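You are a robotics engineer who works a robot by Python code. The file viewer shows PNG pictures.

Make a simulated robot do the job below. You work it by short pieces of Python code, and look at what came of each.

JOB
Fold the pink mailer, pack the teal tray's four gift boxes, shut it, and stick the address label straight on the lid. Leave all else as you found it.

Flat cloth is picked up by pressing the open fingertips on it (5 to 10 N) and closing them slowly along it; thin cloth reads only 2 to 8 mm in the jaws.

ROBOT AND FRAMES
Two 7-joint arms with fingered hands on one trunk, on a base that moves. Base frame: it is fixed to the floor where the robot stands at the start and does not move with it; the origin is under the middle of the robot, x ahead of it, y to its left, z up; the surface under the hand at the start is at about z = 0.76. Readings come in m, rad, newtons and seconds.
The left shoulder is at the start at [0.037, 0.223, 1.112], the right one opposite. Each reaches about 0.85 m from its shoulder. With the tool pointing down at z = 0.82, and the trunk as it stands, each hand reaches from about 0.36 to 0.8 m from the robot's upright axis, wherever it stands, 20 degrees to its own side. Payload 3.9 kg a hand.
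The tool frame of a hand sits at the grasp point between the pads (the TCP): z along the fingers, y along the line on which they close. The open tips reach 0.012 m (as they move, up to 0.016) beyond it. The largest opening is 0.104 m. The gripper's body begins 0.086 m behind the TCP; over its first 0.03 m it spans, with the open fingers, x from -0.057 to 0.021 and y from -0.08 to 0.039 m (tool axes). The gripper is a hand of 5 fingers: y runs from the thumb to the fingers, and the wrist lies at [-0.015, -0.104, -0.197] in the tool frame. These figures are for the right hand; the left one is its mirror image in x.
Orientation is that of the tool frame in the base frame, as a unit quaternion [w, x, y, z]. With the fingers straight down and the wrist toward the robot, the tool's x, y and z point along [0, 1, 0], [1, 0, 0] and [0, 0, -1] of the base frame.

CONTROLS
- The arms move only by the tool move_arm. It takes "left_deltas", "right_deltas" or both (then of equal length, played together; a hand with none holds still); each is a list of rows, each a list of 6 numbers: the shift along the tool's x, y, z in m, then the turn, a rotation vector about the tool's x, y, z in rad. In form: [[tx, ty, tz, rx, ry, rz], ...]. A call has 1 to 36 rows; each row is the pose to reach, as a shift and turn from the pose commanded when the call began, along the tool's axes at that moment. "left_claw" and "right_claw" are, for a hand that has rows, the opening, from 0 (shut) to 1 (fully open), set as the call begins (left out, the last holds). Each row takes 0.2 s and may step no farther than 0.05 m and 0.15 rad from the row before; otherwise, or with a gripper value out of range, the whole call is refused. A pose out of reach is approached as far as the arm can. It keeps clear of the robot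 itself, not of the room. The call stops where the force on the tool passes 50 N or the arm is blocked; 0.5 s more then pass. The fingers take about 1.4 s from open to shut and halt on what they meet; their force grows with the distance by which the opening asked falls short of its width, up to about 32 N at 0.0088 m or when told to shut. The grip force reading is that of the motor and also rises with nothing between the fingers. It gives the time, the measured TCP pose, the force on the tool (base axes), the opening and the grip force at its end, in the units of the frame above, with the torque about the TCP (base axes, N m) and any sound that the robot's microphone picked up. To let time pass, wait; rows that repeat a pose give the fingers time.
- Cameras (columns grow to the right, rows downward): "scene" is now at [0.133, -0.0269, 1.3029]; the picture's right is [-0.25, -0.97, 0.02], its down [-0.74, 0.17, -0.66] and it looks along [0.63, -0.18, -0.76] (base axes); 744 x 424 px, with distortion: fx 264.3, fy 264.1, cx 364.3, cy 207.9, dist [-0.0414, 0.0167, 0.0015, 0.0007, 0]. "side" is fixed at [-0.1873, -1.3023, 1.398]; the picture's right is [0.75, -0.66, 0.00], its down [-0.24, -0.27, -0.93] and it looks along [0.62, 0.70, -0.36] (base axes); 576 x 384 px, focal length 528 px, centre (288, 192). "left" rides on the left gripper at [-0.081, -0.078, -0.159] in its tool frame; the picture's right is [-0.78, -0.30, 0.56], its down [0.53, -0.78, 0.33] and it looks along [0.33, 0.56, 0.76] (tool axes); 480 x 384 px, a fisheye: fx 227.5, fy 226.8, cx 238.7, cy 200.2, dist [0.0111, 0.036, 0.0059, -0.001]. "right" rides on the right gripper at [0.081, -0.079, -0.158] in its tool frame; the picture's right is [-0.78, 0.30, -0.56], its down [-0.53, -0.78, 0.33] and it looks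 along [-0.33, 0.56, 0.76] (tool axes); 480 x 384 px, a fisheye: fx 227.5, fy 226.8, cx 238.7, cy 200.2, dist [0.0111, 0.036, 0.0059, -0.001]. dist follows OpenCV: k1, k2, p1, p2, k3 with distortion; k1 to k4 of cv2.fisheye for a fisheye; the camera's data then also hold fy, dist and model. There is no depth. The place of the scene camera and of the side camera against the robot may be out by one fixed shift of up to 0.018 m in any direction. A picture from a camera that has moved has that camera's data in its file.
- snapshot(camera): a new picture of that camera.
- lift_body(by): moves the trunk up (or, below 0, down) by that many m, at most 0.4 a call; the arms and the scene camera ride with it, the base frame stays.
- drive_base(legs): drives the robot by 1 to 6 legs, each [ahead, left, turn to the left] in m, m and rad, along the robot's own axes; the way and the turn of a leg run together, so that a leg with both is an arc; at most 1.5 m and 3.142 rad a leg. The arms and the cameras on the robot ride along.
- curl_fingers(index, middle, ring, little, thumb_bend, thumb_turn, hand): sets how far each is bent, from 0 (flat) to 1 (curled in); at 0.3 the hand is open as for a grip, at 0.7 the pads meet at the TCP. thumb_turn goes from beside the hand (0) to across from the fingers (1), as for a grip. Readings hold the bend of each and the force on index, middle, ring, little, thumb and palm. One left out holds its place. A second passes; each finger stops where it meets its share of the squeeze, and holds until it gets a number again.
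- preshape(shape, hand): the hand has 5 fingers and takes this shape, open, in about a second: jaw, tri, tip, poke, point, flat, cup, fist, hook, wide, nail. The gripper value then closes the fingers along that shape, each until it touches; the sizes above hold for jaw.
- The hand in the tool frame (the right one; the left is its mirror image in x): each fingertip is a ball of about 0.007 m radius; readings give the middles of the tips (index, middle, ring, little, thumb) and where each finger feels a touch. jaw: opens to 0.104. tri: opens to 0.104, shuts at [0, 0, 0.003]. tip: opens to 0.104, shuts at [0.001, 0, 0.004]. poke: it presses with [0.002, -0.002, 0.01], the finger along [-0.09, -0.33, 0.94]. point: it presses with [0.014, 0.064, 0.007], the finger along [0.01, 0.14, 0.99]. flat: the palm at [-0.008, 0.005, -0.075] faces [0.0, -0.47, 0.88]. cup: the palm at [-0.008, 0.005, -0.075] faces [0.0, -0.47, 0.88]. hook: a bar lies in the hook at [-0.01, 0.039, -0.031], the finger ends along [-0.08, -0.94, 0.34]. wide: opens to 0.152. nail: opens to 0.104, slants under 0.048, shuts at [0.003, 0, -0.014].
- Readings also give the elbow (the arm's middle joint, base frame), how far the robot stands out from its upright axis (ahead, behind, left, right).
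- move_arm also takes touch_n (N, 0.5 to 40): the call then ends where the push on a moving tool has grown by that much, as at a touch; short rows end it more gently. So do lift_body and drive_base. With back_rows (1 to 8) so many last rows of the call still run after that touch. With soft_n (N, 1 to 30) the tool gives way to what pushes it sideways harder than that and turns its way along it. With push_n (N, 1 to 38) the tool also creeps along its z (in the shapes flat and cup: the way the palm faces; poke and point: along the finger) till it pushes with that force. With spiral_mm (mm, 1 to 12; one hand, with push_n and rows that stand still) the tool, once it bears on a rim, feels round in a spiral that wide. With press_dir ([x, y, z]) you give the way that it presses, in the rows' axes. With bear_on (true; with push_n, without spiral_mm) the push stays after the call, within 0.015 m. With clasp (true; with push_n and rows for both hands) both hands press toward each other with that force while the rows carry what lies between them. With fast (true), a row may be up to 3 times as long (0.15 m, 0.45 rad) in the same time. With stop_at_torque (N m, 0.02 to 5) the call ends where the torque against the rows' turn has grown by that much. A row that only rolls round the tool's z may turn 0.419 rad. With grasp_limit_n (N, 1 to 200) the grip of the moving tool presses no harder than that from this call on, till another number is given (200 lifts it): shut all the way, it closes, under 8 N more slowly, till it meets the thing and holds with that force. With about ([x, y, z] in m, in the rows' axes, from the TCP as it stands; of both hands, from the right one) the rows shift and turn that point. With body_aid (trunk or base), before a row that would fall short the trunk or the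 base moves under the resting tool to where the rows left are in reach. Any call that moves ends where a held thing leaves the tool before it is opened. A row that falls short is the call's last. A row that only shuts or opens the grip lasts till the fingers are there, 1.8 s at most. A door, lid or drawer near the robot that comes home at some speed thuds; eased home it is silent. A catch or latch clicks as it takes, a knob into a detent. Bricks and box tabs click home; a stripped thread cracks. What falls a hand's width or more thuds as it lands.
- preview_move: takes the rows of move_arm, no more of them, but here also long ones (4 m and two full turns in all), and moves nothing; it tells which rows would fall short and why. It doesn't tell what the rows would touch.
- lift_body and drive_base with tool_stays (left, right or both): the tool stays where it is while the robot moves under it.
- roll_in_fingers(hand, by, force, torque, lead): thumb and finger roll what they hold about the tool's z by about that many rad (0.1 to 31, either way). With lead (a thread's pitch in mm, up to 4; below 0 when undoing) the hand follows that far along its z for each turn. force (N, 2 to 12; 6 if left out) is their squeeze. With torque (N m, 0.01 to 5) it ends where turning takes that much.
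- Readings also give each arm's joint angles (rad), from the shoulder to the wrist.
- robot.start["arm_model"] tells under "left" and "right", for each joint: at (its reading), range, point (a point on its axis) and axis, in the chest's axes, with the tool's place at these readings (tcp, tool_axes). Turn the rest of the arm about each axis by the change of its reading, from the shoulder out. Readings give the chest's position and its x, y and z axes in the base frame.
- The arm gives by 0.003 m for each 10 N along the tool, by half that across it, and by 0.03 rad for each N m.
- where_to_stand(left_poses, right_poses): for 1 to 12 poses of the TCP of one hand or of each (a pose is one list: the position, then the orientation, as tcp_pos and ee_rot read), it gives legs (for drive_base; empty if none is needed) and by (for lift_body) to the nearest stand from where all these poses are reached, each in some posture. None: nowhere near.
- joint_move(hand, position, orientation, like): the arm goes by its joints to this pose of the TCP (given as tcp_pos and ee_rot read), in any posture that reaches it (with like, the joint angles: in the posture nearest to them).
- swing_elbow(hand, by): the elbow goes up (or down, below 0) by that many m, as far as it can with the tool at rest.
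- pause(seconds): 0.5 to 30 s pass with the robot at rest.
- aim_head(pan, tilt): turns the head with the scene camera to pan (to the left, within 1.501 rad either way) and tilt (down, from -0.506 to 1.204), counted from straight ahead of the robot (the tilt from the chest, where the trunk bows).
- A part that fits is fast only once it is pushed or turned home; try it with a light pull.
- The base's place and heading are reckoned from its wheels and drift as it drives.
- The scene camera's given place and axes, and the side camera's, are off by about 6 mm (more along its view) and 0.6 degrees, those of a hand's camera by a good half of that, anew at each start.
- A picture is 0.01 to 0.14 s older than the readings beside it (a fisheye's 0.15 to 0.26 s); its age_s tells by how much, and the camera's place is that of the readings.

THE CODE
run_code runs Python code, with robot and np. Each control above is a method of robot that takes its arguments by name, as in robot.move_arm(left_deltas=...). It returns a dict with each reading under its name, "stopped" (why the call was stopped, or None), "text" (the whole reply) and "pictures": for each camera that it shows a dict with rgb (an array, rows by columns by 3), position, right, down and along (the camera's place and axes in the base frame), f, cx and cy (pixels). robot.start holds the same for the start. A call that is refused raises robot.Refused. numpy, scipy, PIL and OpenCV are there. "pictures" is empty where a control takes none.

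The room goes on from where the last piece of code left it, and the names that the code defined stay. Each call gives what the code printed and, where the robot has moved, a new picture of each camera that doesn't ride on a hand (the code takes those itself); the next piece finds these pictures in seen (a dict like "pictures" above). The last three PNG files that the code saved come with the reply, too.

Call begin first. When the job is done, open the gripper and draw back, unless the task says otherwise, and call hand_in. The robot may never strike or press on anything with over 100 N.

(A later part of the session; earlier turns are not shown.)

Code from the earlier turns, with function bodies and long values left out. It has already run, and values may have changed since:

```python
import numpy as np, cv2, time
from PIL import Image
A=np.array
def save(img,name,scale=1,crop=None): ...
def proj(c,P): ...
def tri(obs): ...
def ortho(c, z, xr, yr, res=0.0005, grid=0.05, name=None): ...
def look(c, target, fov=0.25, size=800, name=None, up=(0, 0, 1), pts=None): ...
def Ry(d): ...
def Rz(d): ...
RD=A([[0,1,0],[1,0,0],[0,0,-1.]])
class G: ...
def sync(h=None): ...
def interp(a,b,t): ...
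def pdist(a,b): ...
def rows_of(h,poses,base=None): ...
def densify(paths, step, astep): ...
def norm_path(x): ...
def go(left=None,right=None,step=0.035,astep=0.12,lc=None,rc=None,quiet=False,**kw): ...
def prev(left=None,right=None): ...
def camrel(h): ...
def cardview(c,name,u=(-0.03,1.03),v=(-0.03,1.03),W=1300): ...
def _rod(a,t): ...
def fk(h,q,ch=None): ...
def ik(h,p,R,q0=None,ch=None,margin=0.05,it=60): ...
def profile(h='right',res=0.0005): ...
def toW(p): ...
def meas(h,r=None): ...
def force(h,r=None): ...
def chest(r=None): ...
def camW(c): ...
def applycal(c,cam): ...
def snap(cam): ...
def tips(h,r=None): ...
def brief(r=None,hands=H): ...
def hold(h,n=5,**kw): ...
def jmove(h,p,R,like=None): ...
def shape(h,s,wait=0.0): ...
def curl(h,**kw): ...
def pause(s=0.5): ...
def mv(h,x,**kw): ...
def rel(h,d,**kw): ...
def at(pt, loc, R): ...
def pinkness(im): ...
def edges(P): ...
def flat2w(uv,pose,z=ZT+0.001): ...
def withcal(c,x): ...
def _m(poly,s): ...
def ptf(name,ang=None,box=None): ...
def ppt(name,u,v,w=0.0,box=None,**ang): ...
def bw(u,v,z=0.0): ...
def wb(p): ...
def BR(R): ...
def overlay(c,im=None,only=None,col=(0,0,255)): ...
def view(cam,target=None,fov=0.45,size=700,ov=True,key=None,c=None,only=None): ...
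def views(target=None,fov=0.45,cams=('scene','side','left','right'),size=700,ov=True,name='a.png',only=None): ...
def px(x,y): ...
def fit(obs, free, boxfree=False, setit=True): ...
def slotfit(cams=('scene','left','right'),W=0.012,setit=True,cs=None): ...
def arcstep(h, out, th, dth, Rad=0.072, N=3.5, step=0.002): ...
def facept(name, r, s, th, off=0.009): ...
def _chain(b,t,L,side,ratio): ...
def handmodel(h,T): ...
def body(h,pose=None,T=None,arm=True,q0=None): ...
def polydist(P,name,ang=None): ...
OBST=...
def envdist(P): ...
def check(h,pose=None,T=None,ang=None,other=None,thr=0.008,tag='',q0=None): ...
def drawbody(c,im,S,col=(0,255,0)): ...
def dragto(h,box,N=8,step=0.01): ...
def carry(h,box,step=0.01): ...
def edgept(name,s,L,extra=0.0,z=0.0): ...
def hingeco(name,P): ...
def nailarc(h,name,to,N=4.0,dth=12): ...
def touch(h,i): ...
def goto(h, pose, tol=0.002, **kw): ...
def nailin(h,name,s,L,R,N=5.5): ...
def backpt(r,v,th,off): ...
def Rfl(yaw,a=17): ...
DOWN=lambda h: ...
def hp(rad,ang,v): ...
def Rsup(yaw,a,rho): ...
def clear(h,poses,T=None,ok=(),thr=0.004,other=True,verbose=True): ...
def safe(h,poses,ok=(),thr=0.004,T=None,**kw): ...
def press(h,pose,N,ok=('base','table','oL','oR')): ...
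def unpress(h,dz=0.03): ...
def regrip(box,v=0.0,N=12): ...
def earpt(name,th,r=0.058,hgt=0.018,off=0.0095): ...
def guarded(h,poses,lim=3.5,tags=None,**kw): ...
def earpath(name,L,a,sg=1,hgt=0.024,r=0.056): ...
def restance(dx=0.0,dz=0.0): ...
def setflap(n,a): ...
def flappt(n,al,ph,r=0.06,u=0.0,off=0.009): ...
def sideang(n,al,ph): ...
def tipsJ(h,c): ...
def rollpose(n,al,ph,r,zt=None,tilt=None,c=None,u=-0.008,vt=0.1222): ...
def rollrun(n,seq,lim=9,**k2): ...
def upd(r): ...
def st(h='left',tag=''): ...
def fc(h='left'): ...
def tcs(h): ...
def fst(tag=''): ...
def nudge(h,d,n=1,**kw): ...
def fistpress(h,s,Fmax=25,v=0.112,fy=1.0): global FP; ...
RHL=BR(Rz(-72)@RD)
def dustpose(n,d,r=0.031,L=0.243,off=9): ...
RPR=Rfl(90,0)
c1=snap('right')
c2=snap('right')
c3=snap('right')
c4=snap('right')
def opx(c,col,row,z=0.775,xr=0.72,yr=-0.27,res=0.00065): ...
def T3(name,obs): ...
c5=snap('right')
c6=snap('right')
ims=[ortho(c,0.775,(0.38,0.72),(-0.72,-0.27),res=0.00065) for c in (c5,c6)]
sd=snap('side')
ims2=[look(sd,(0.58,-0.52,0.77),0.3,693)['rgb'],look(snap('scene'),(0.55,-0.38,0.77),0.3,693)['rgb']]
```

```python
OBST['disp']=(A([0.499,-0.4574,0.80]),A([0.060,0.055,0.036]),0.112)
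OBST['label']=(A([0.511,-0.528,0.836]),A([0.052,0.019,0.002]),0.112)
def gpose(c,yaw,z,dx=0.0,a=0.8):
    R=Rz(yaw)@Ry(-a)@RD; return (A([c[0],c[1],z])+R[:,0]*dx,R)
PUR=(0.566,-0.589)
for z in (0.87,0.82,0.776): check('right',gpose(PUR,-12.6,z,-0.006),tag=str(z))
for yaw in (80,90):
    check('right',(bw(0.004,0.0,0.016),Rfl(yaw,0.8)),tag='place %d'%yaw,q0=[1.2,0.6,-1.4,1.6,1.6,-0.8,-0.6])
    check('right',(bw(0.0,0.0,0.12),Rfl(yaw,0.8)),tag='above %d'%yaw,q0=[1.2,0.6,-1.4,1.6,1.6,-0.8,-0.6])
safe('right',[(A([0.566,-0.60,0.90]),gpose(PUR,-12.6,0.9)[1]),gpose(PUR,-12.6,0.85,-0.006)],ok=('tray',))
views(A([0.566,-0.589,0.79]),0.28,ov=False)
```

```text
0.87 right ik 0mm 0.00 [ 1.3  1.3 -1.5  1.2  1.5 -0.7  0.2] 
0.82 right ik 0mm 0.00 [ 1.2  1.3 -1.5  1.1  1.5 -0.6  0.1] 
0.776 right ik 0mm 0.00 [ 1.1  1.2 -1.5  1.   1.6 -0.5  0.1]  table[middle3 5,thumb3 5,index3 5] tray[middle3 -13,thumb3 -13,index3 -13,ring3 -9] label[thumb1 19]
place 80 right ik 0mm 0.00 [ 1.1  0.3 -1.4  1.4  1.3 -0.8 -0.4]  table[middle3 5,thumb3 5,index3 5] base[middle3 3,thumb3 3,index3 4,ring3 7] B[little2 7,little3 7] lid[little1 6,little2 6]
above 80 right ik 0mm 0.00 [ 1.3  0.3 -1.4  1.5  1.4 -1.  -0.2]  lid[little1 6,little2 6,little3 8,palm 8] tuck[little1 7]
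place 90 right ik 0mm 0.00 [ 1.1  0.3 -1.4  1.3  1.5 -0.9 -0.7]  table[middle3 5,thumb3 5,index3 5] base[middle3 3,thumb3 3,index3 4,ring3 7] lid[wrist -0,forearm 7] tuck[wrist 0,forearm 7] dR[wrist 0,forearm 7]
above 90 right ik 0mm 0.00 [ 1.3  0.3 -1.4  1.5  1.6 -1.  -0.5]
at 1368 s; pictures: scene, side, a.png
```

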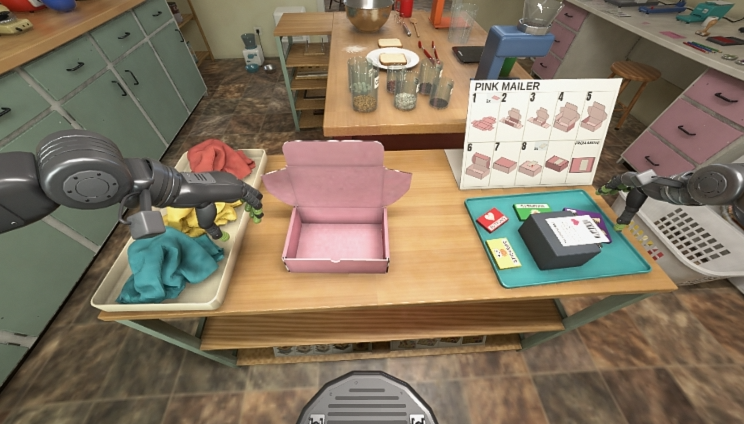

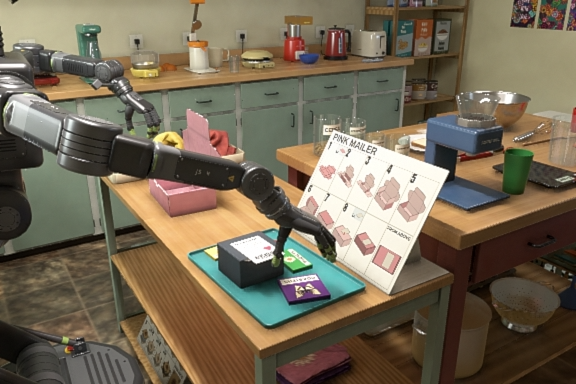

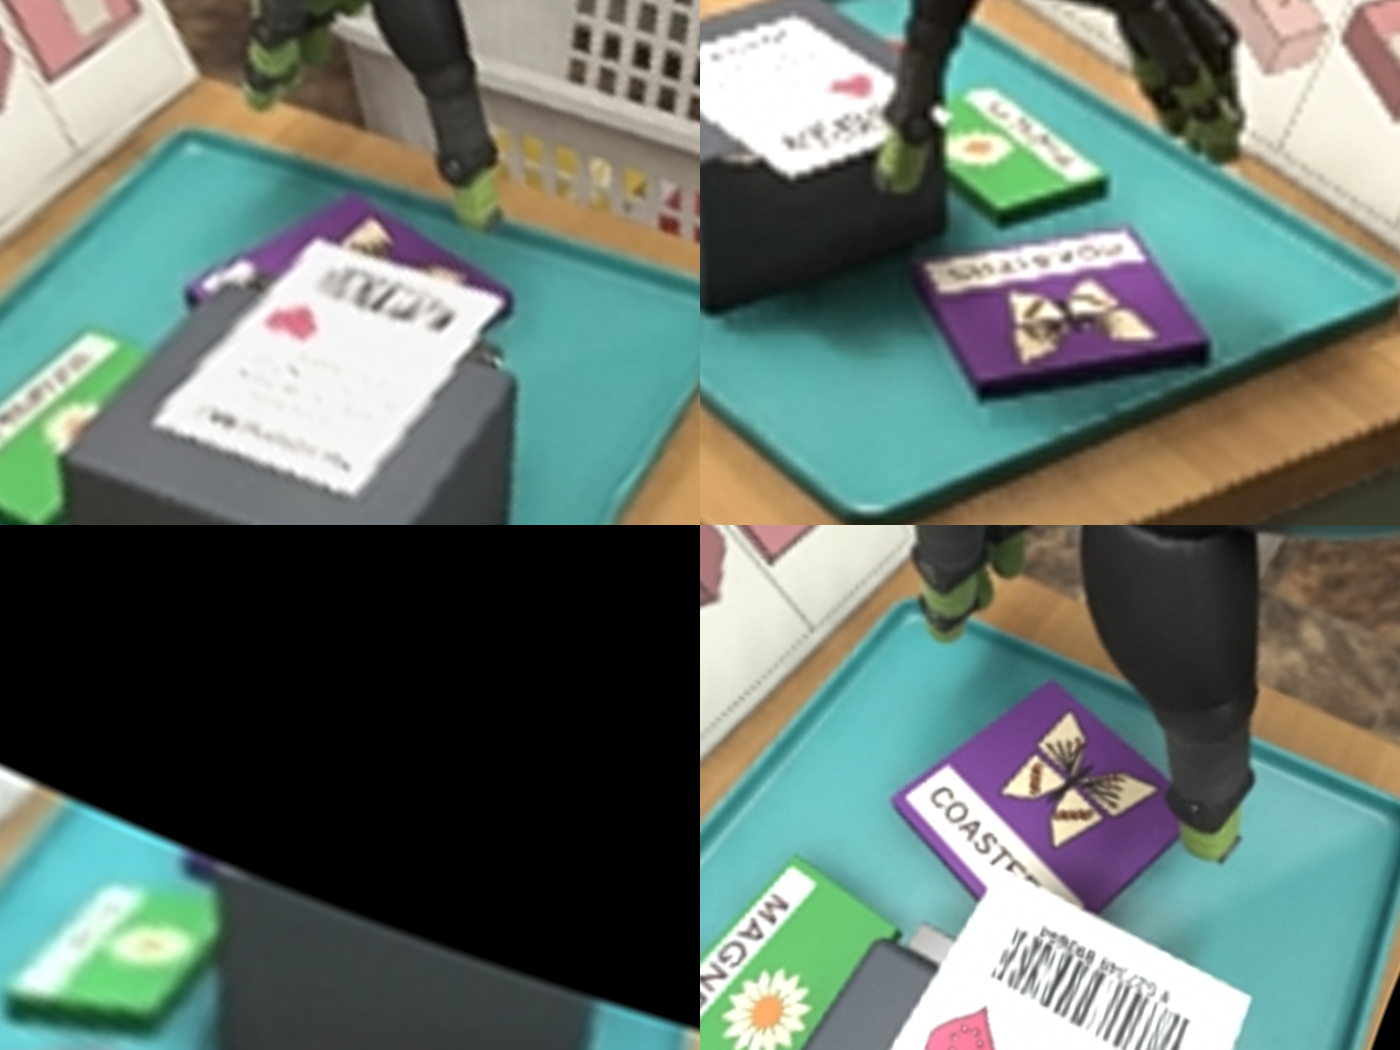

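```python
def tcw(h):
    p,R=meas(h); return [None if x is None else np.round(p+R@A(x),4).tolist() for x in (G.r.get(h+'_touch') or [])]
def descend(h,N=2.5,n=14,dz=0.001):
    for i in range(n):
        r=nudge(h,[0,0,-dz]); f=r[h+'_finger forces']
        if sum(f[:5])>N: break
    print('down',np.round(meas(h)[0],4),f,np.round(force(h),1),tcw(h)); return r
goto('right',gpose(PUR,-12.6,0.80,-0.006),step=0.012,tol=0.001)
goto('right',gpose(PUR,-12.6,0.789,-0.006),step=0.005,tol=0.001)
print(tips('right'))
descend('right',n=20)
views(A([0.566,-0.589,0.775]),0.2,ov=False,cams=('side','right'))
```

```text
[[ 0.6186 -0.5988  0.7852]
 [ 0.62   -0.6165  0.7847]
 [ 0.6173 -0.6328  0.7886]
 [ 0.6092 -0.6473  0.8071]
 [ 0.507  -0.581   0.7856]]
down [ 0.5652 -0.5941  0.7748] [0.0, 4.5, 0.1, 0.0, 0.0, 0.0] [-1.8  0.5  3.7] [None, [0.6233, -0.6162, 0.764], None, None, None]
at 1384 s; pictures: scene, side, a.png
```

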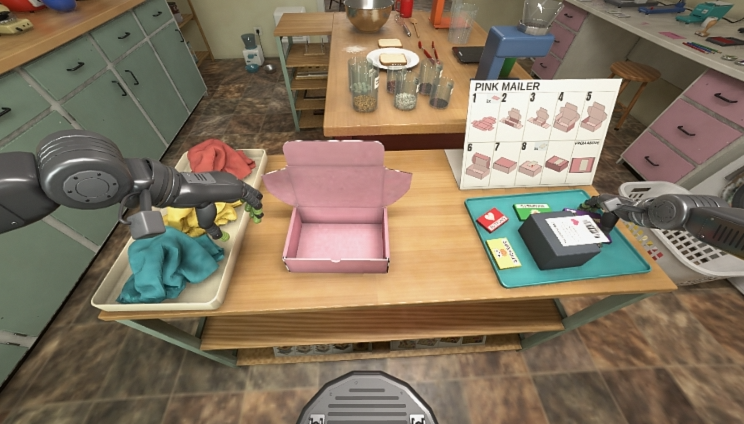

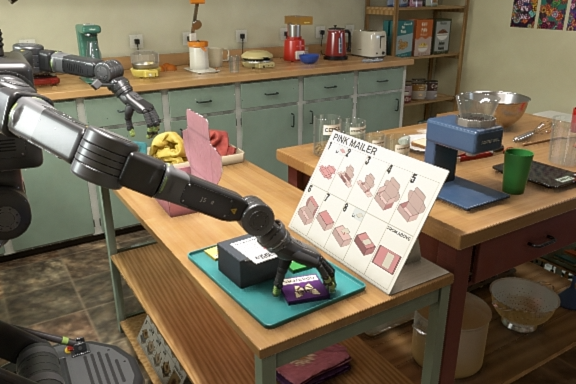

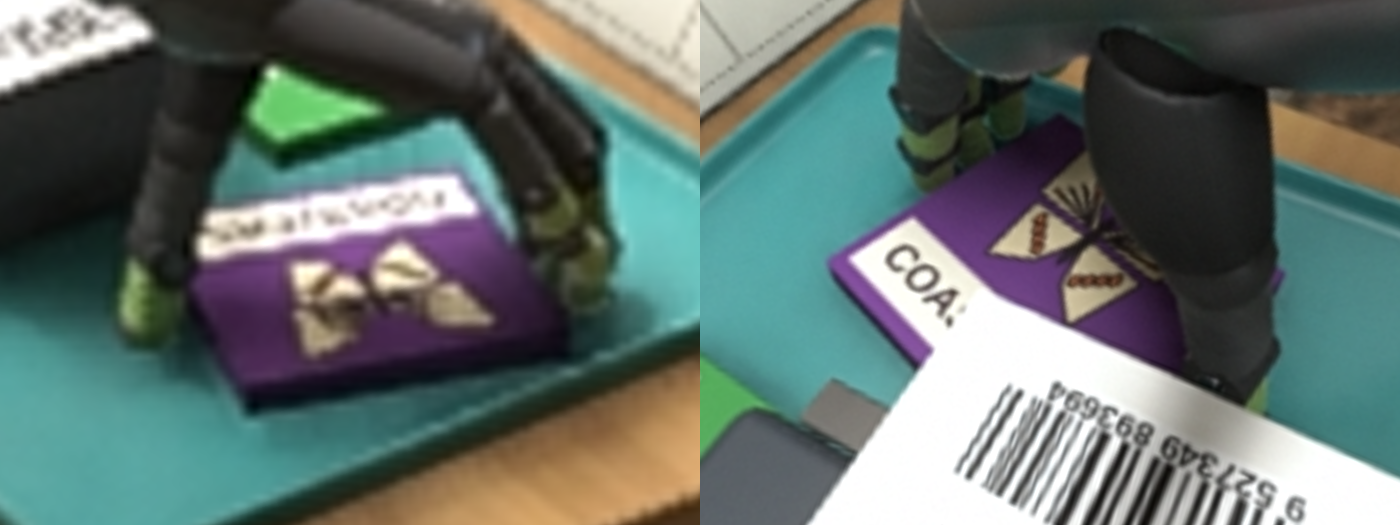

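```python
import inspect
import os
pause(0.5); brief(); print(tips('right'))
views(A([0.566,-0.589,0.77]),0.32,cams=('scene','right'),ov=False,name='a.png',size=700)
c=snap('scene'); save(c['rgb'],'b.png',2)
c=snap('side'); save(c['rgb'],'c.png',2)
```

```text
t=1386.7 stopped=None
 left p=[0.4401 0.2393 0.9503] F=[-0.1  0.2  0. ] w=0.0467 ff=[0.0, 0.0, 0.0, 0.0, 0.0, 0.0]
 right p=[ 0.5663 -0.5943  0.7724] F=[-0.7  0.9  2.7] w=0.0950 ff=[0.1, 3.1, 0.0, 0.0, 0.5, 0.0]
  left_mean force: [0.04, -0.13, 0.16] | right_mean force: [-0.9, 0.45, 3.73] | right_touch: [-, [-0.0078, 0.0617, 0.011], -, -, [-0.0001, -0.06, 0.0091]]
[[ 0.6243 -0.6011  0.7712]
 [ 0.6211 -0.618   0.7708]
 [ 0.6191 -0.6335  0.7732]
 [ 0.6113 -0.6491  0.7921]
 [ 0.509  -0.5814  0.7692]]
at 1389 s; pictures: scene, side, a.png, b.png, c.png
```

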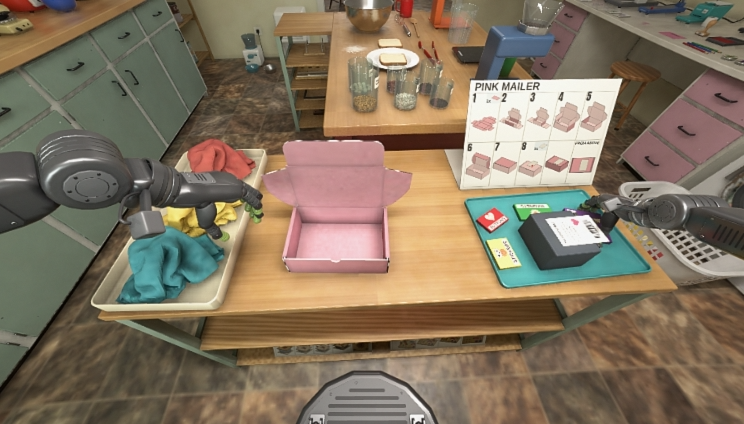

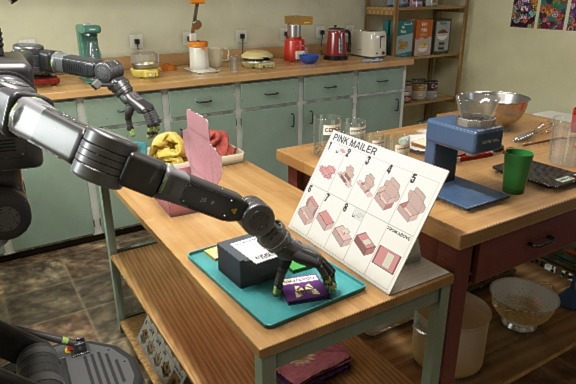

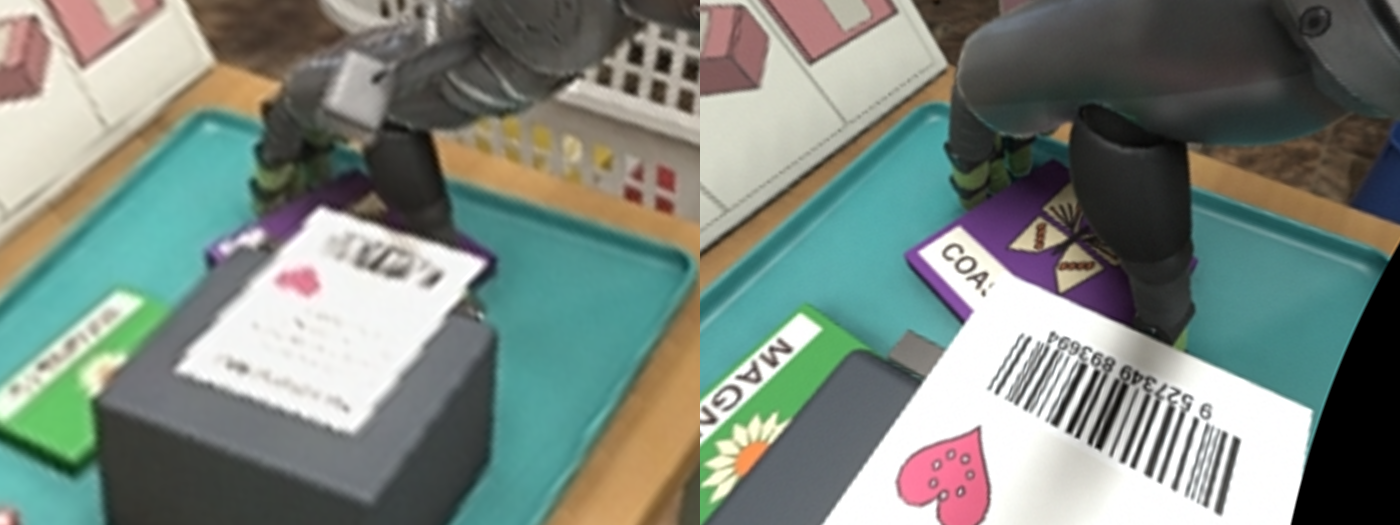

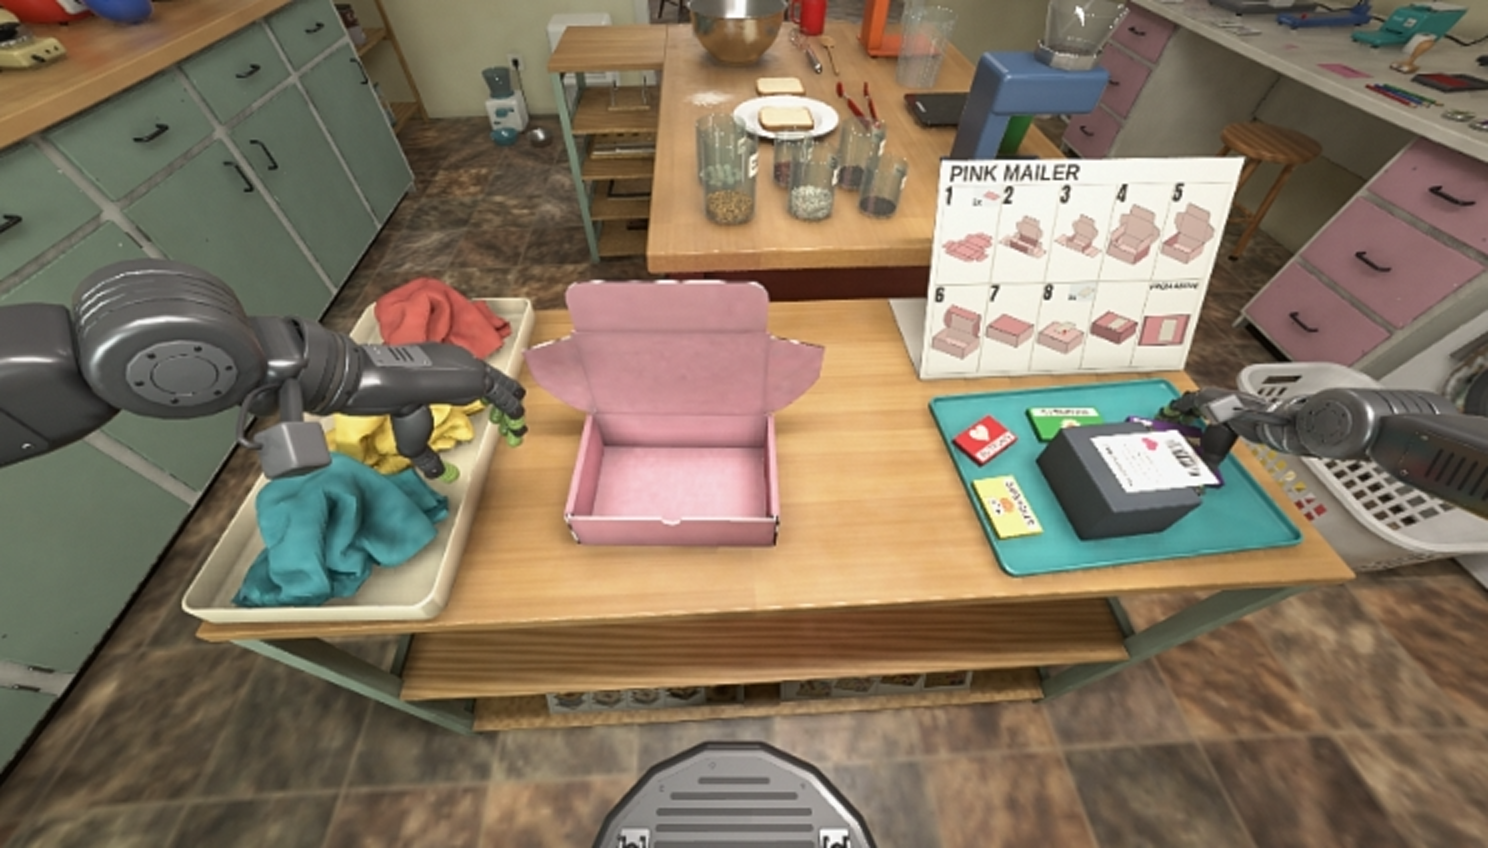

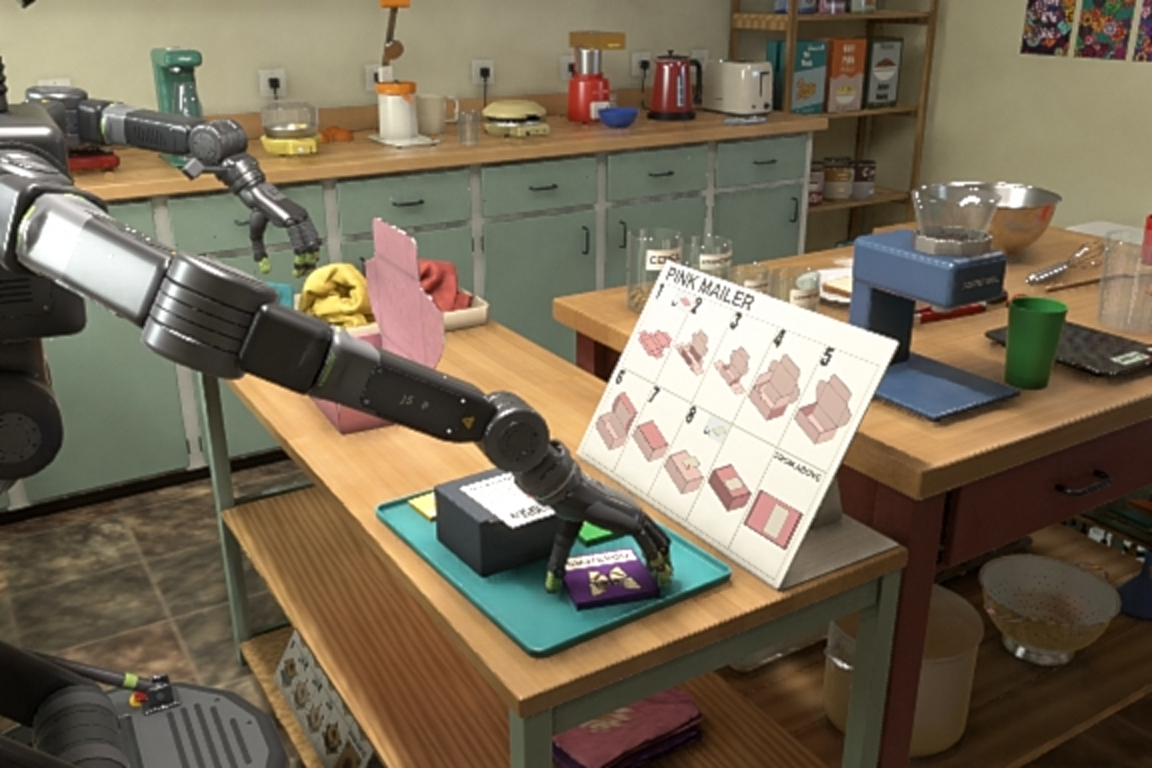

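```python
print(G.cmd['right'][0], meas('right')[0])
nudge('right',[0,0,0.0012]); st('right','up'); print(tips('right'))
r=hold('right',8,right_claw=0.6,grasp_limit_n=12); st('right','closed'); print(tips('right')); print(tcw('right'), r['right_gripper_width'], r['right_gripper_force'])
views(A([0.566,-0.589,0.77]),0.28,cams=('side','right'),ov=False,name='a.png',size=700)
```

```text
[ 0.5647 -0.5949  0.771 ] [ 0.5663 -0.5943  0.7724]
up w 0.0958 [0.1, 2.4, 0.1, 0.0, 0.1, 0.0] [ 0.7 -0.2  3.1] tcp [ 0.0701 -0.6622  0.0141] [None, 0.0624, None, None, None] None
[[ 0.6226 -0.6007  0.7729]
 [ 0.6201 -0.6182  0.7711]
 [ 0.6175 -0.633   0.7749]
 [ 0.6096 -0.6486  0.7938]
 [ 0.5074 -0.581   0.7709]]
closed w 0.0862 [8.2, 7.1, 2.0, 0.0, 13.9, 0.0] [-0.3  0.5  3.6] tcp [ 0.0709 -0.6623  0.0148] [0.0466, 0.0491, 0.0464, None, -0.0484] None
[[ 0.6172 -0.5987  0.7714]
 [ 0.6132 -0.6162  0.7728]
 [ 0.6089 -0.6322  0.7757]
 [ 0.6006 -0.6447  0.7902]
 [ 0.5139 -0.5824  0.7719]]
[[0.6124, -0.5975, 0.7738], [0.6116, -0.6133, 0.7674], [0.6047, -0.631, 0.7749], None, [0.5182, -0.5834, 0.7743]] 0.0862 11.5
at 1393 s; pictures: scene, side, a.png
```

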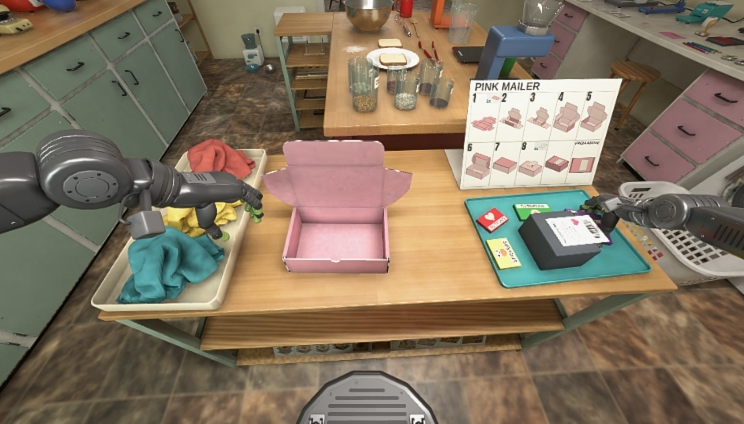

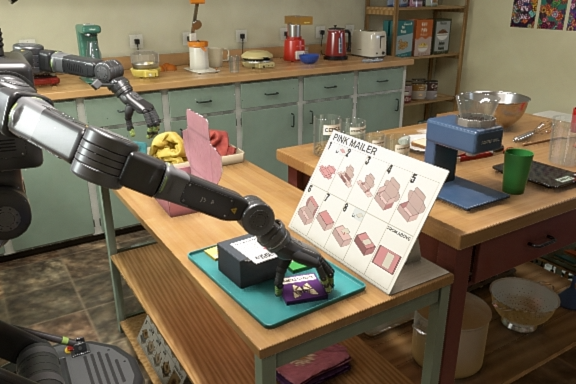

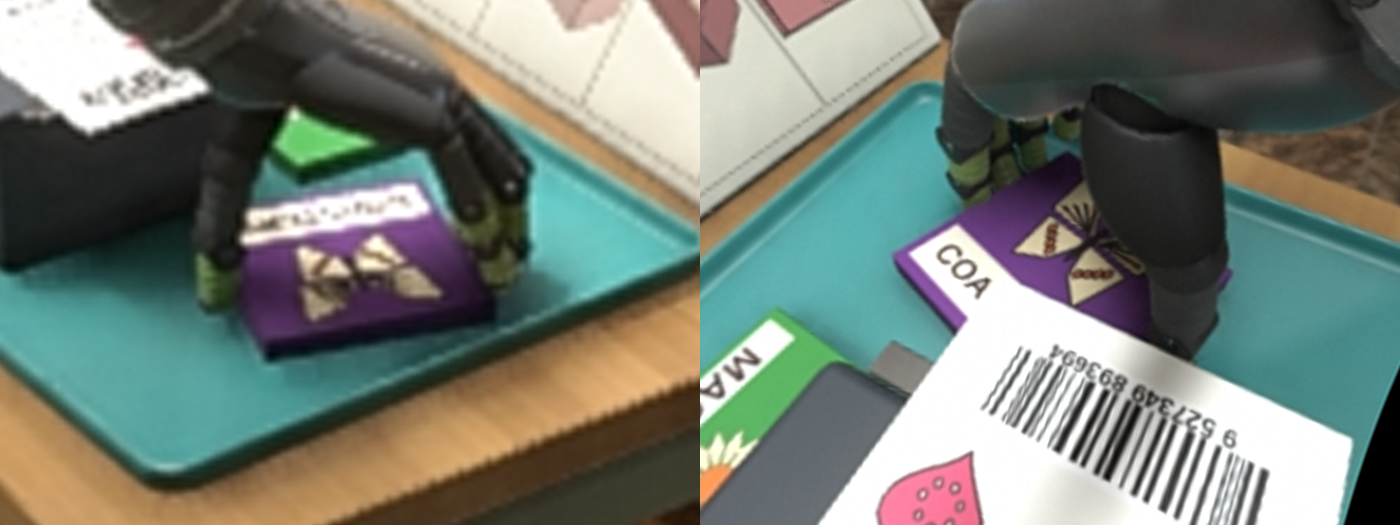

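```python
nudge('right',[0,0,0.008],2); st('right','8'); print(tcw('right'))
nudge('right',[0,0,0.012],2); st('right','20'); print(tcw('right'))
views(A([0.566,-0.589,0.79]),0.28,cams=('side','right'),ov=False,name='a.png',size=700)
```

```text
8 w 0.0868 [8.4, 3.3, 2.2, 0.0, 13.9, 0.1] [-1.1 -0.3 -0.3] tcp [ 0.0716 -0.662   0.0219] [0.0464, 0.0462, 0.0454, None, -0.0481] None
[[0.6128, -0.5978, 0.7821], [0.609, -0.6145, 0.7785], [0.6046, -0.6301, 0.7822], None, [0.5193, -0.5831, 0.7827]]
20 w 0.0858 [9.2, 3.1, 1.9, 0.0, 14.2, 0.1] [ 0.4 -0.8  0.1] tcp [ 0.0699 -0.6615  0.0324] [0.0459, 0.0454, 0.046, None, -0.0487] None
[[0.6106, -0.5972, 0.7912], [0.6066, -0.6129, 0.788], [0.6034, -0.6301, 0.7928], None, [0.5168, -0.5832, 0.7931]]
at 1395 s; pictures: scene, side, a.png
```

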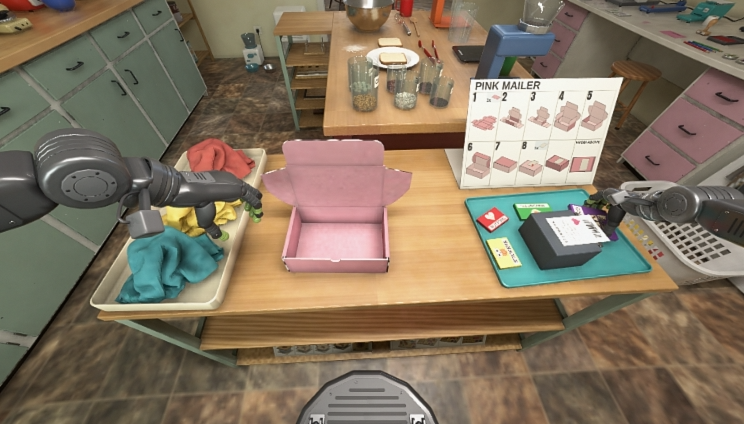

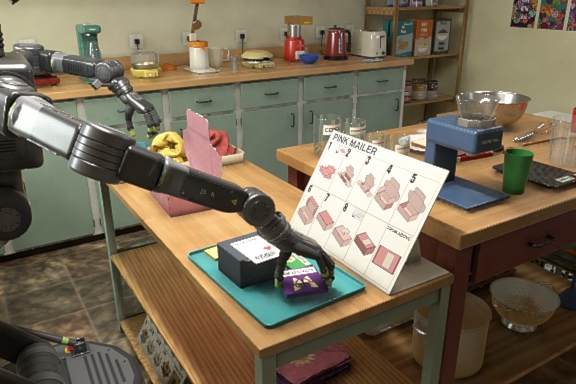

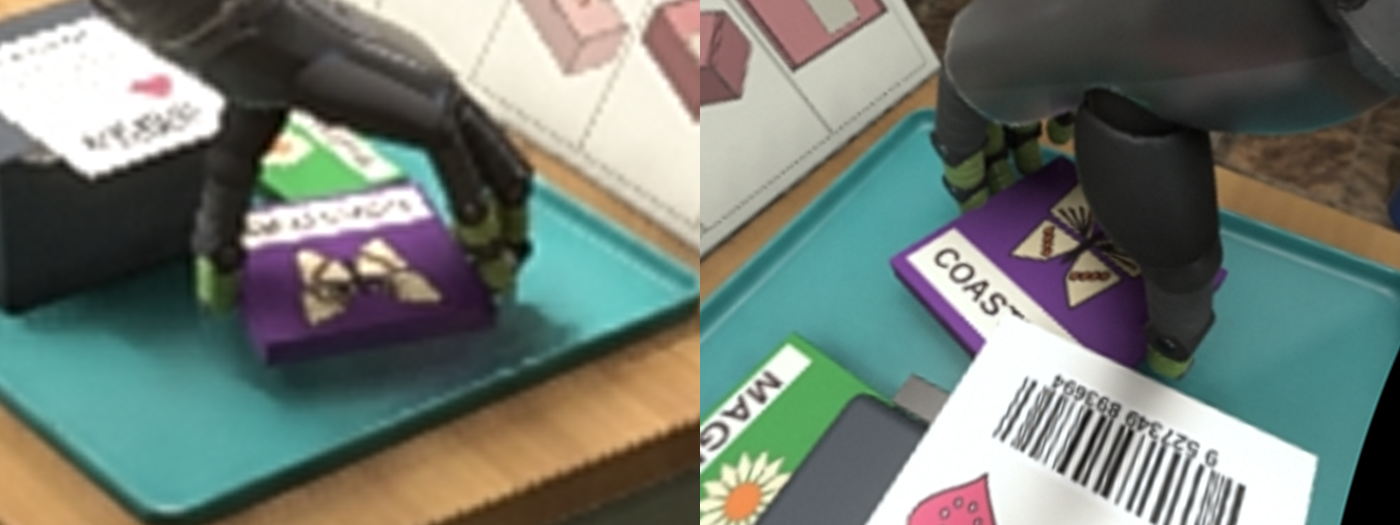

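```python
h='right'
p,R=G.cmd[h]
mv(h,[(p+A([0.008,-0.03,0.003]),R)],step=0.01,quiet=True); st(h,'side')
p,R=G.cmd[h]
mv(h,[(A([p[0],p[1],0.90]),R)],step=0.02,quiet=True); st(h,'up')
P1=(A([0.53,-0.42,0.93]),Rz(15)@Ry(-0.8)@RD); P2=(A([0.50,-0.15,0.93]),Rz(55)@Ry(-0.8)@RD); P3=(bw(-0.005,-0.01,0.13),Rfl(82,0.8))
print(clear(h,[P1,P2,P3]))
for z in (0.13,0.08,0.04,0.015): check(h,(bw(0,0,z),Rfl(82,0.8)),thr=0.015,tag=str(z))
```

```text
side w 0.0858 [9.2, 3.1, 1.7, 0.0, 14.2, 0.1] [ 0.5  0.  -1.2] tcp [ 0.0795 -0.6912  0.0358] [0.0461, 0.0466, 0.0465, None, -0.049] None
up w 0.0862 [9.4, 2.7, 1.8, 0.1, 13.8, 0.0] [-0.5 -0.1 -0.4] tcp [ 0.0806 -0.6911  0.14  ] [0.0461, 0.0457, 0.0463, None, -0.0482] None
clear right lid-little1 2, tuck-little1 2, dR-little2 3
False
0.13 right ik 0mm 0.00 [ 1.4  0.3 -1.5  1.5  1.6 -0.9 -0.3]  lid[little1 8,little2 8,palm 9,little3 11] tuck[little1 7,palm 8]
0.08 right ik 0mm 0.00 [ 1.3  0.3 -1.6  1.5  1.5 -0.8 -0.3]  lid[little1 9,palm 10,little2 10,little3 13]
0.04 right ik 0mm 0.00 [ 1.3  0.3 -1.6  1.4  1.5 -0.8 -0.4]  B[little2 15,little3 15] lid[little1 11,palm 12,little2 12,little3 15]
0.015 right ik 0mm 0.00 [ 1.2  0.3 -1.6  1.4  1.5 -0.7 -0.4]  table[index3 4,middle3 4,thumb3 4,ring3 8] base[index3 2,middle3 2,thumb3 3,ring3 6] B[little1 14,little2 14,little3 14] lid[little1 12,palm 13,little2 13]
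at 1398 s; pictures: scene, side
```

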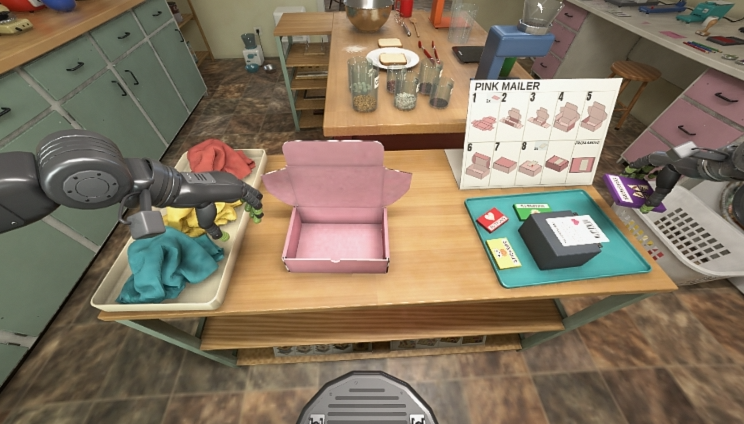

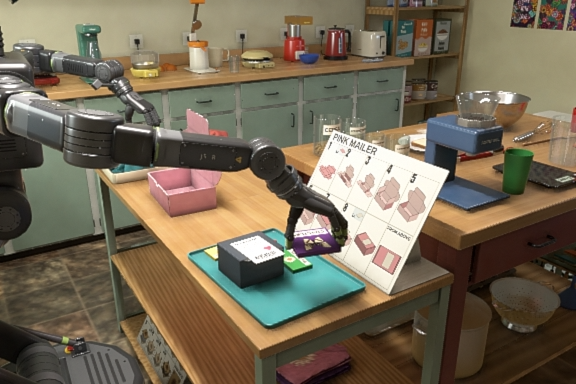

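```python
P1=(A([0.52,-0.42,0.93]),Rz(15)@Ry(-0.8)@RD); P2=(A([0.46,-0.15,0.92]),Rz(55)@Ry(-0.8)@RD); P3=(bw(-0.03,-0.01,0.135),Rfl(83,0.8)); P4=(bw(-0.003,0,0.11),Rfl(83,0.8))
safe(h,[P1,P2,P3,P4],step=0.025,astep=0.08); st(h,'above')
views(bw(0,0,0.06),0.4,name='a.png')
```

```text
above w 0.0858 [9.0, 2.3, 2.2, 0.0, 13.6, 0.1] [ 0.1 -0.1 -1.3] tcp [-0.0057 -0.0011  0.1104] [0.0448, 0.046, 0.0461, None, -0.0482] None
at 1406 s; pictures: scene, side, a.png
```

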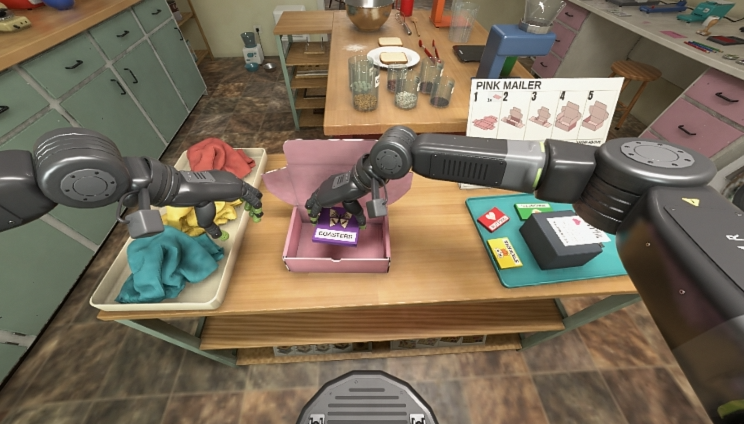

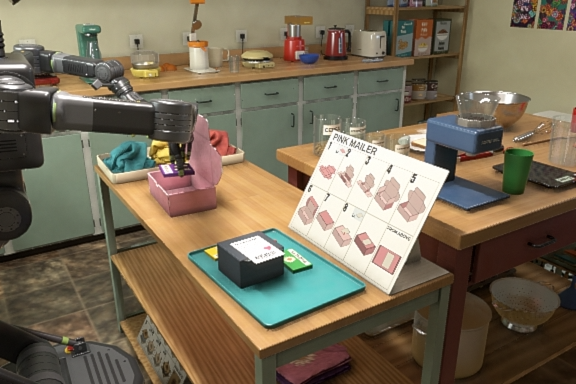

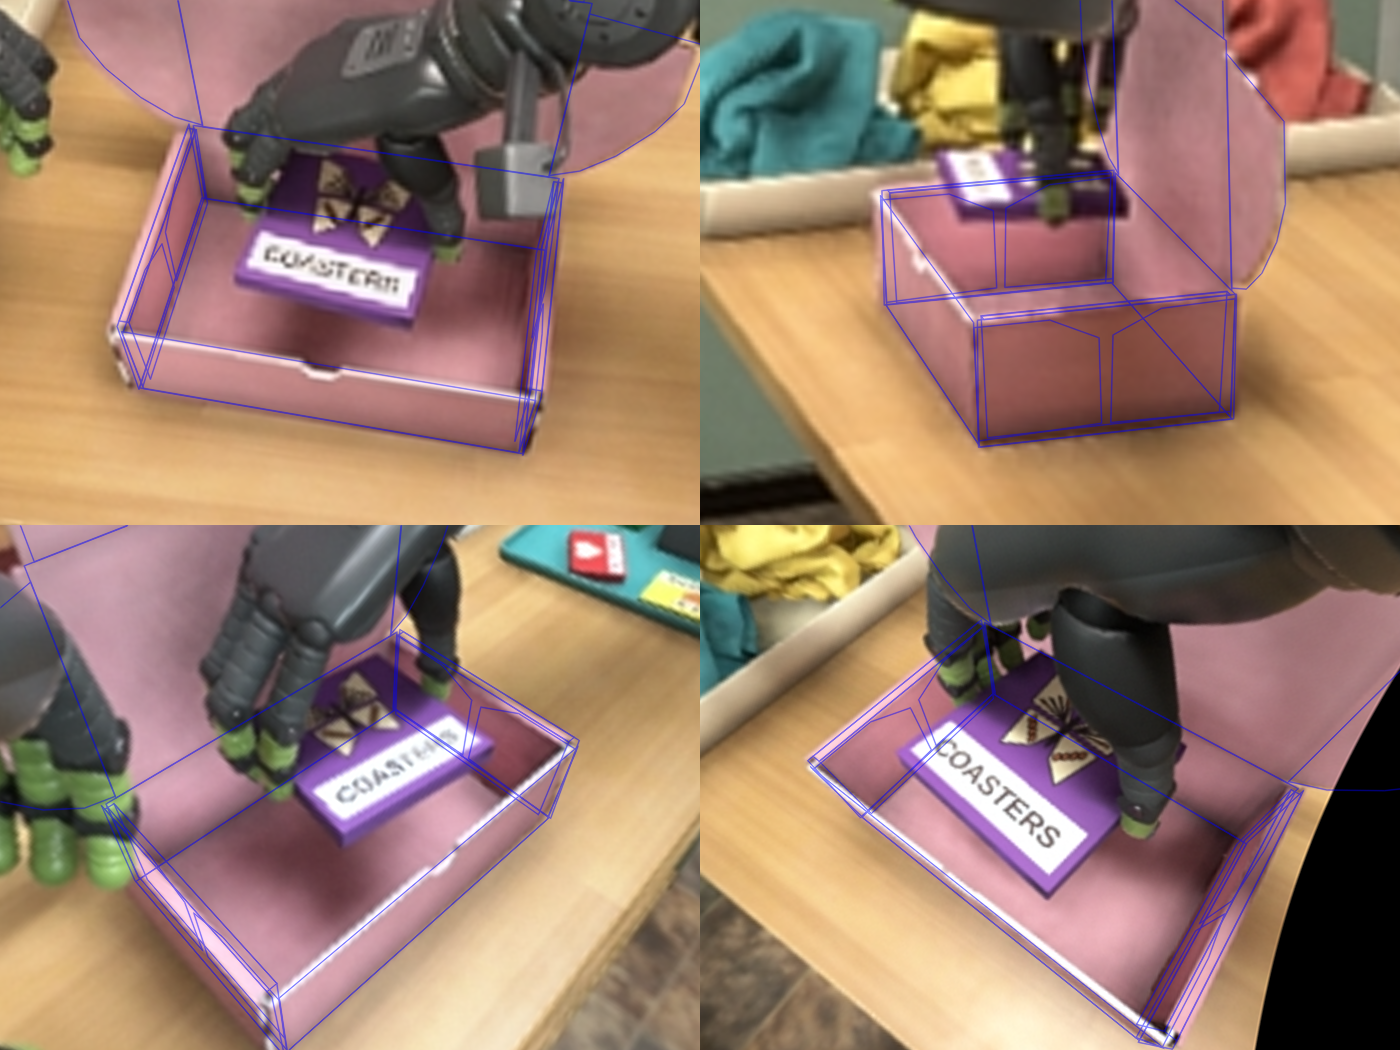

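```python
for o in ([(236,276),(342,829),(900,750)],[(413,315),(492,742),(1048,888)]):
    p,e=tri([px(*q) for q in o]); print(wb(p),e)
```

```text
[-0.0488  0.0495  0.11  ] [0.0026, 0.0017, 0.0009]
[-0.0586 -0.0429  0.1108] [0.0002, 0.0002, 0.0002]
at 1406 s; pictures: none, as the robot has not moved
```

```python
def setdown(h,u,v,yaw,z0,N=2.0,n=12):
    R=Rfl(yaw,0.8)
    goto(h,[(bw(u,v,0.095),R),(bw(u,v,z0),R)],step=0.012); st(h,'low')
    f0=force(h)[2]
    for i in range(n):
        nudge(h,[0,0,-0.001]); f=force(h)[2]
        print(round(wb(meas(h)[0])[2],4),round(f,1),G.r[h+'_finger forces'])
        if f-f0>N and f>N*0.7: break
setdown(h,0.003,0,83,0.020)
views(bw(0,0,0.02),0.3,name='a.png',cams=('scene','right'),ov=False)
```

```text
low w 0.0857 [8.9, 2.2, 1.9, 0.0, 13.1, 0.0] [ 0.4  0.9 -1.1] tcp [ 0.0026 -0.0002  0.0183] [0.0462, 0.0457, 0.0458, None, -0.0479] None
0.019 -0.8 [8.9, 2.2, 1.9, 0.0, 13.0, 0.0]
0.0172 -0.6 [9.1, 2.1, 2.0, 0.0, 13.2, 0.0]
0.0177 -0.7 [9.0, 2.2, 1.9, 0.1, 13.1, 0.0]
0.0163 -1.3 [8.9, 2.2, 2.0, 0.0, 13.1, 0.1]
0.0146 -0.4 [8.9, 2.5, 1.9, 0.1, 13.1, 0.0]
0.0141 -1.1 [9.0, 2.4, 1.8, 0.0, 13.1, 0.0]
0.0138 1.0 [8.9, 4.5, 1.9, 0.0, 13.2, 0.1]
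0.0142 3.5 [8.9, 6.3, 1.9, 0.0, 13.5, 0.0]
at 1412 s; pictures: scene, side, a.png
```

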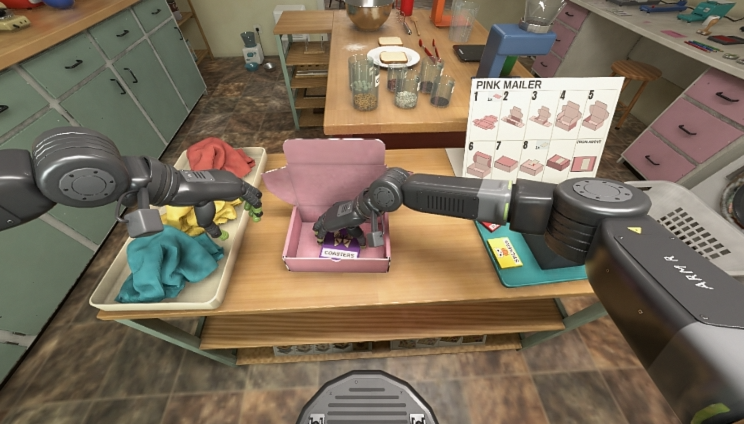

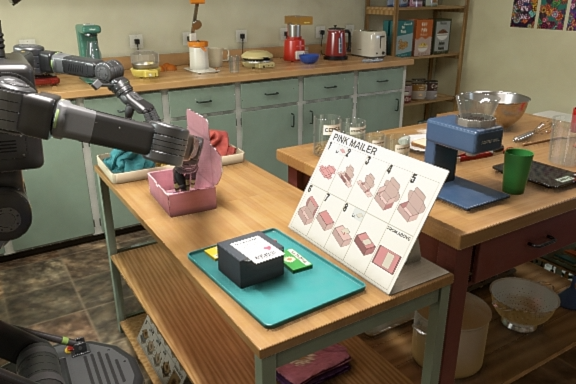

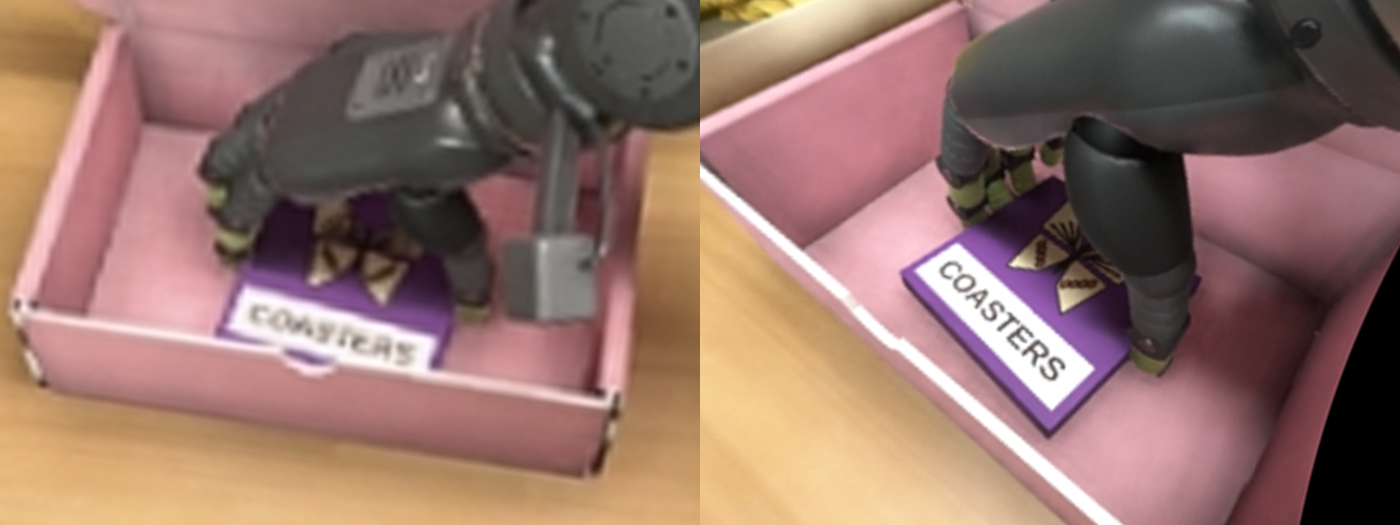

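```python
nudge(h,[0,0,0.001]); hold(h,5,right_claw=1.0); st(h,'open')
R=Rfl(83,0.8)
goto(h,[(bw(0.001,0,0.04),R),(bw(-0.003,0,0.11),R)],step=0.015); st(h,'out')
views(bw(0,0,0.02),0.3,name='a.png',cams=('scene','left'),ov=True)
Pr=gpose((0.5826,-0.3368),35,0.86,dx=0.003)
safe(h,[(bw(-0.03,-0.01,0.135),R),P2,(A([0.52,-0.30,0.90]),Pr[1]),Pr],rc=0.65); st(h,'red')
c1=snap('right'); c2=snap('scene')
im=np.hstack([ortho(c,0.773,(0.42,0.68),(-0.44,-0.26),res=0.0003,grid=0.02) for c in (c1,c2)]); save(im,'b.png')
```

```text
open w 0.1000 [0.0, 2.3, 0.1, 0.1, 0.2, 0.0] [0.1 0.7 2.6] tcp [ 0.0024 -0.0006  0.0139] [None, 0.0632, None, None, None] None
out w 0.1000 [0.0, 0.0, 0.0, 0.0, 0.1, 0.2] [-0.4 -0.2  0.6] tcp [-0.0038  0.0005  0.1096] [] None
red w 0.0676 [0.1, 0.0, 0.1, 0.0, 0.0, 0.1] [ 0.1 -0.3  0.4] tcp [ 0.082  -0.4034  0.0989] [] None
at 1421 s; pictures: scene, side, a.png, b.png
```

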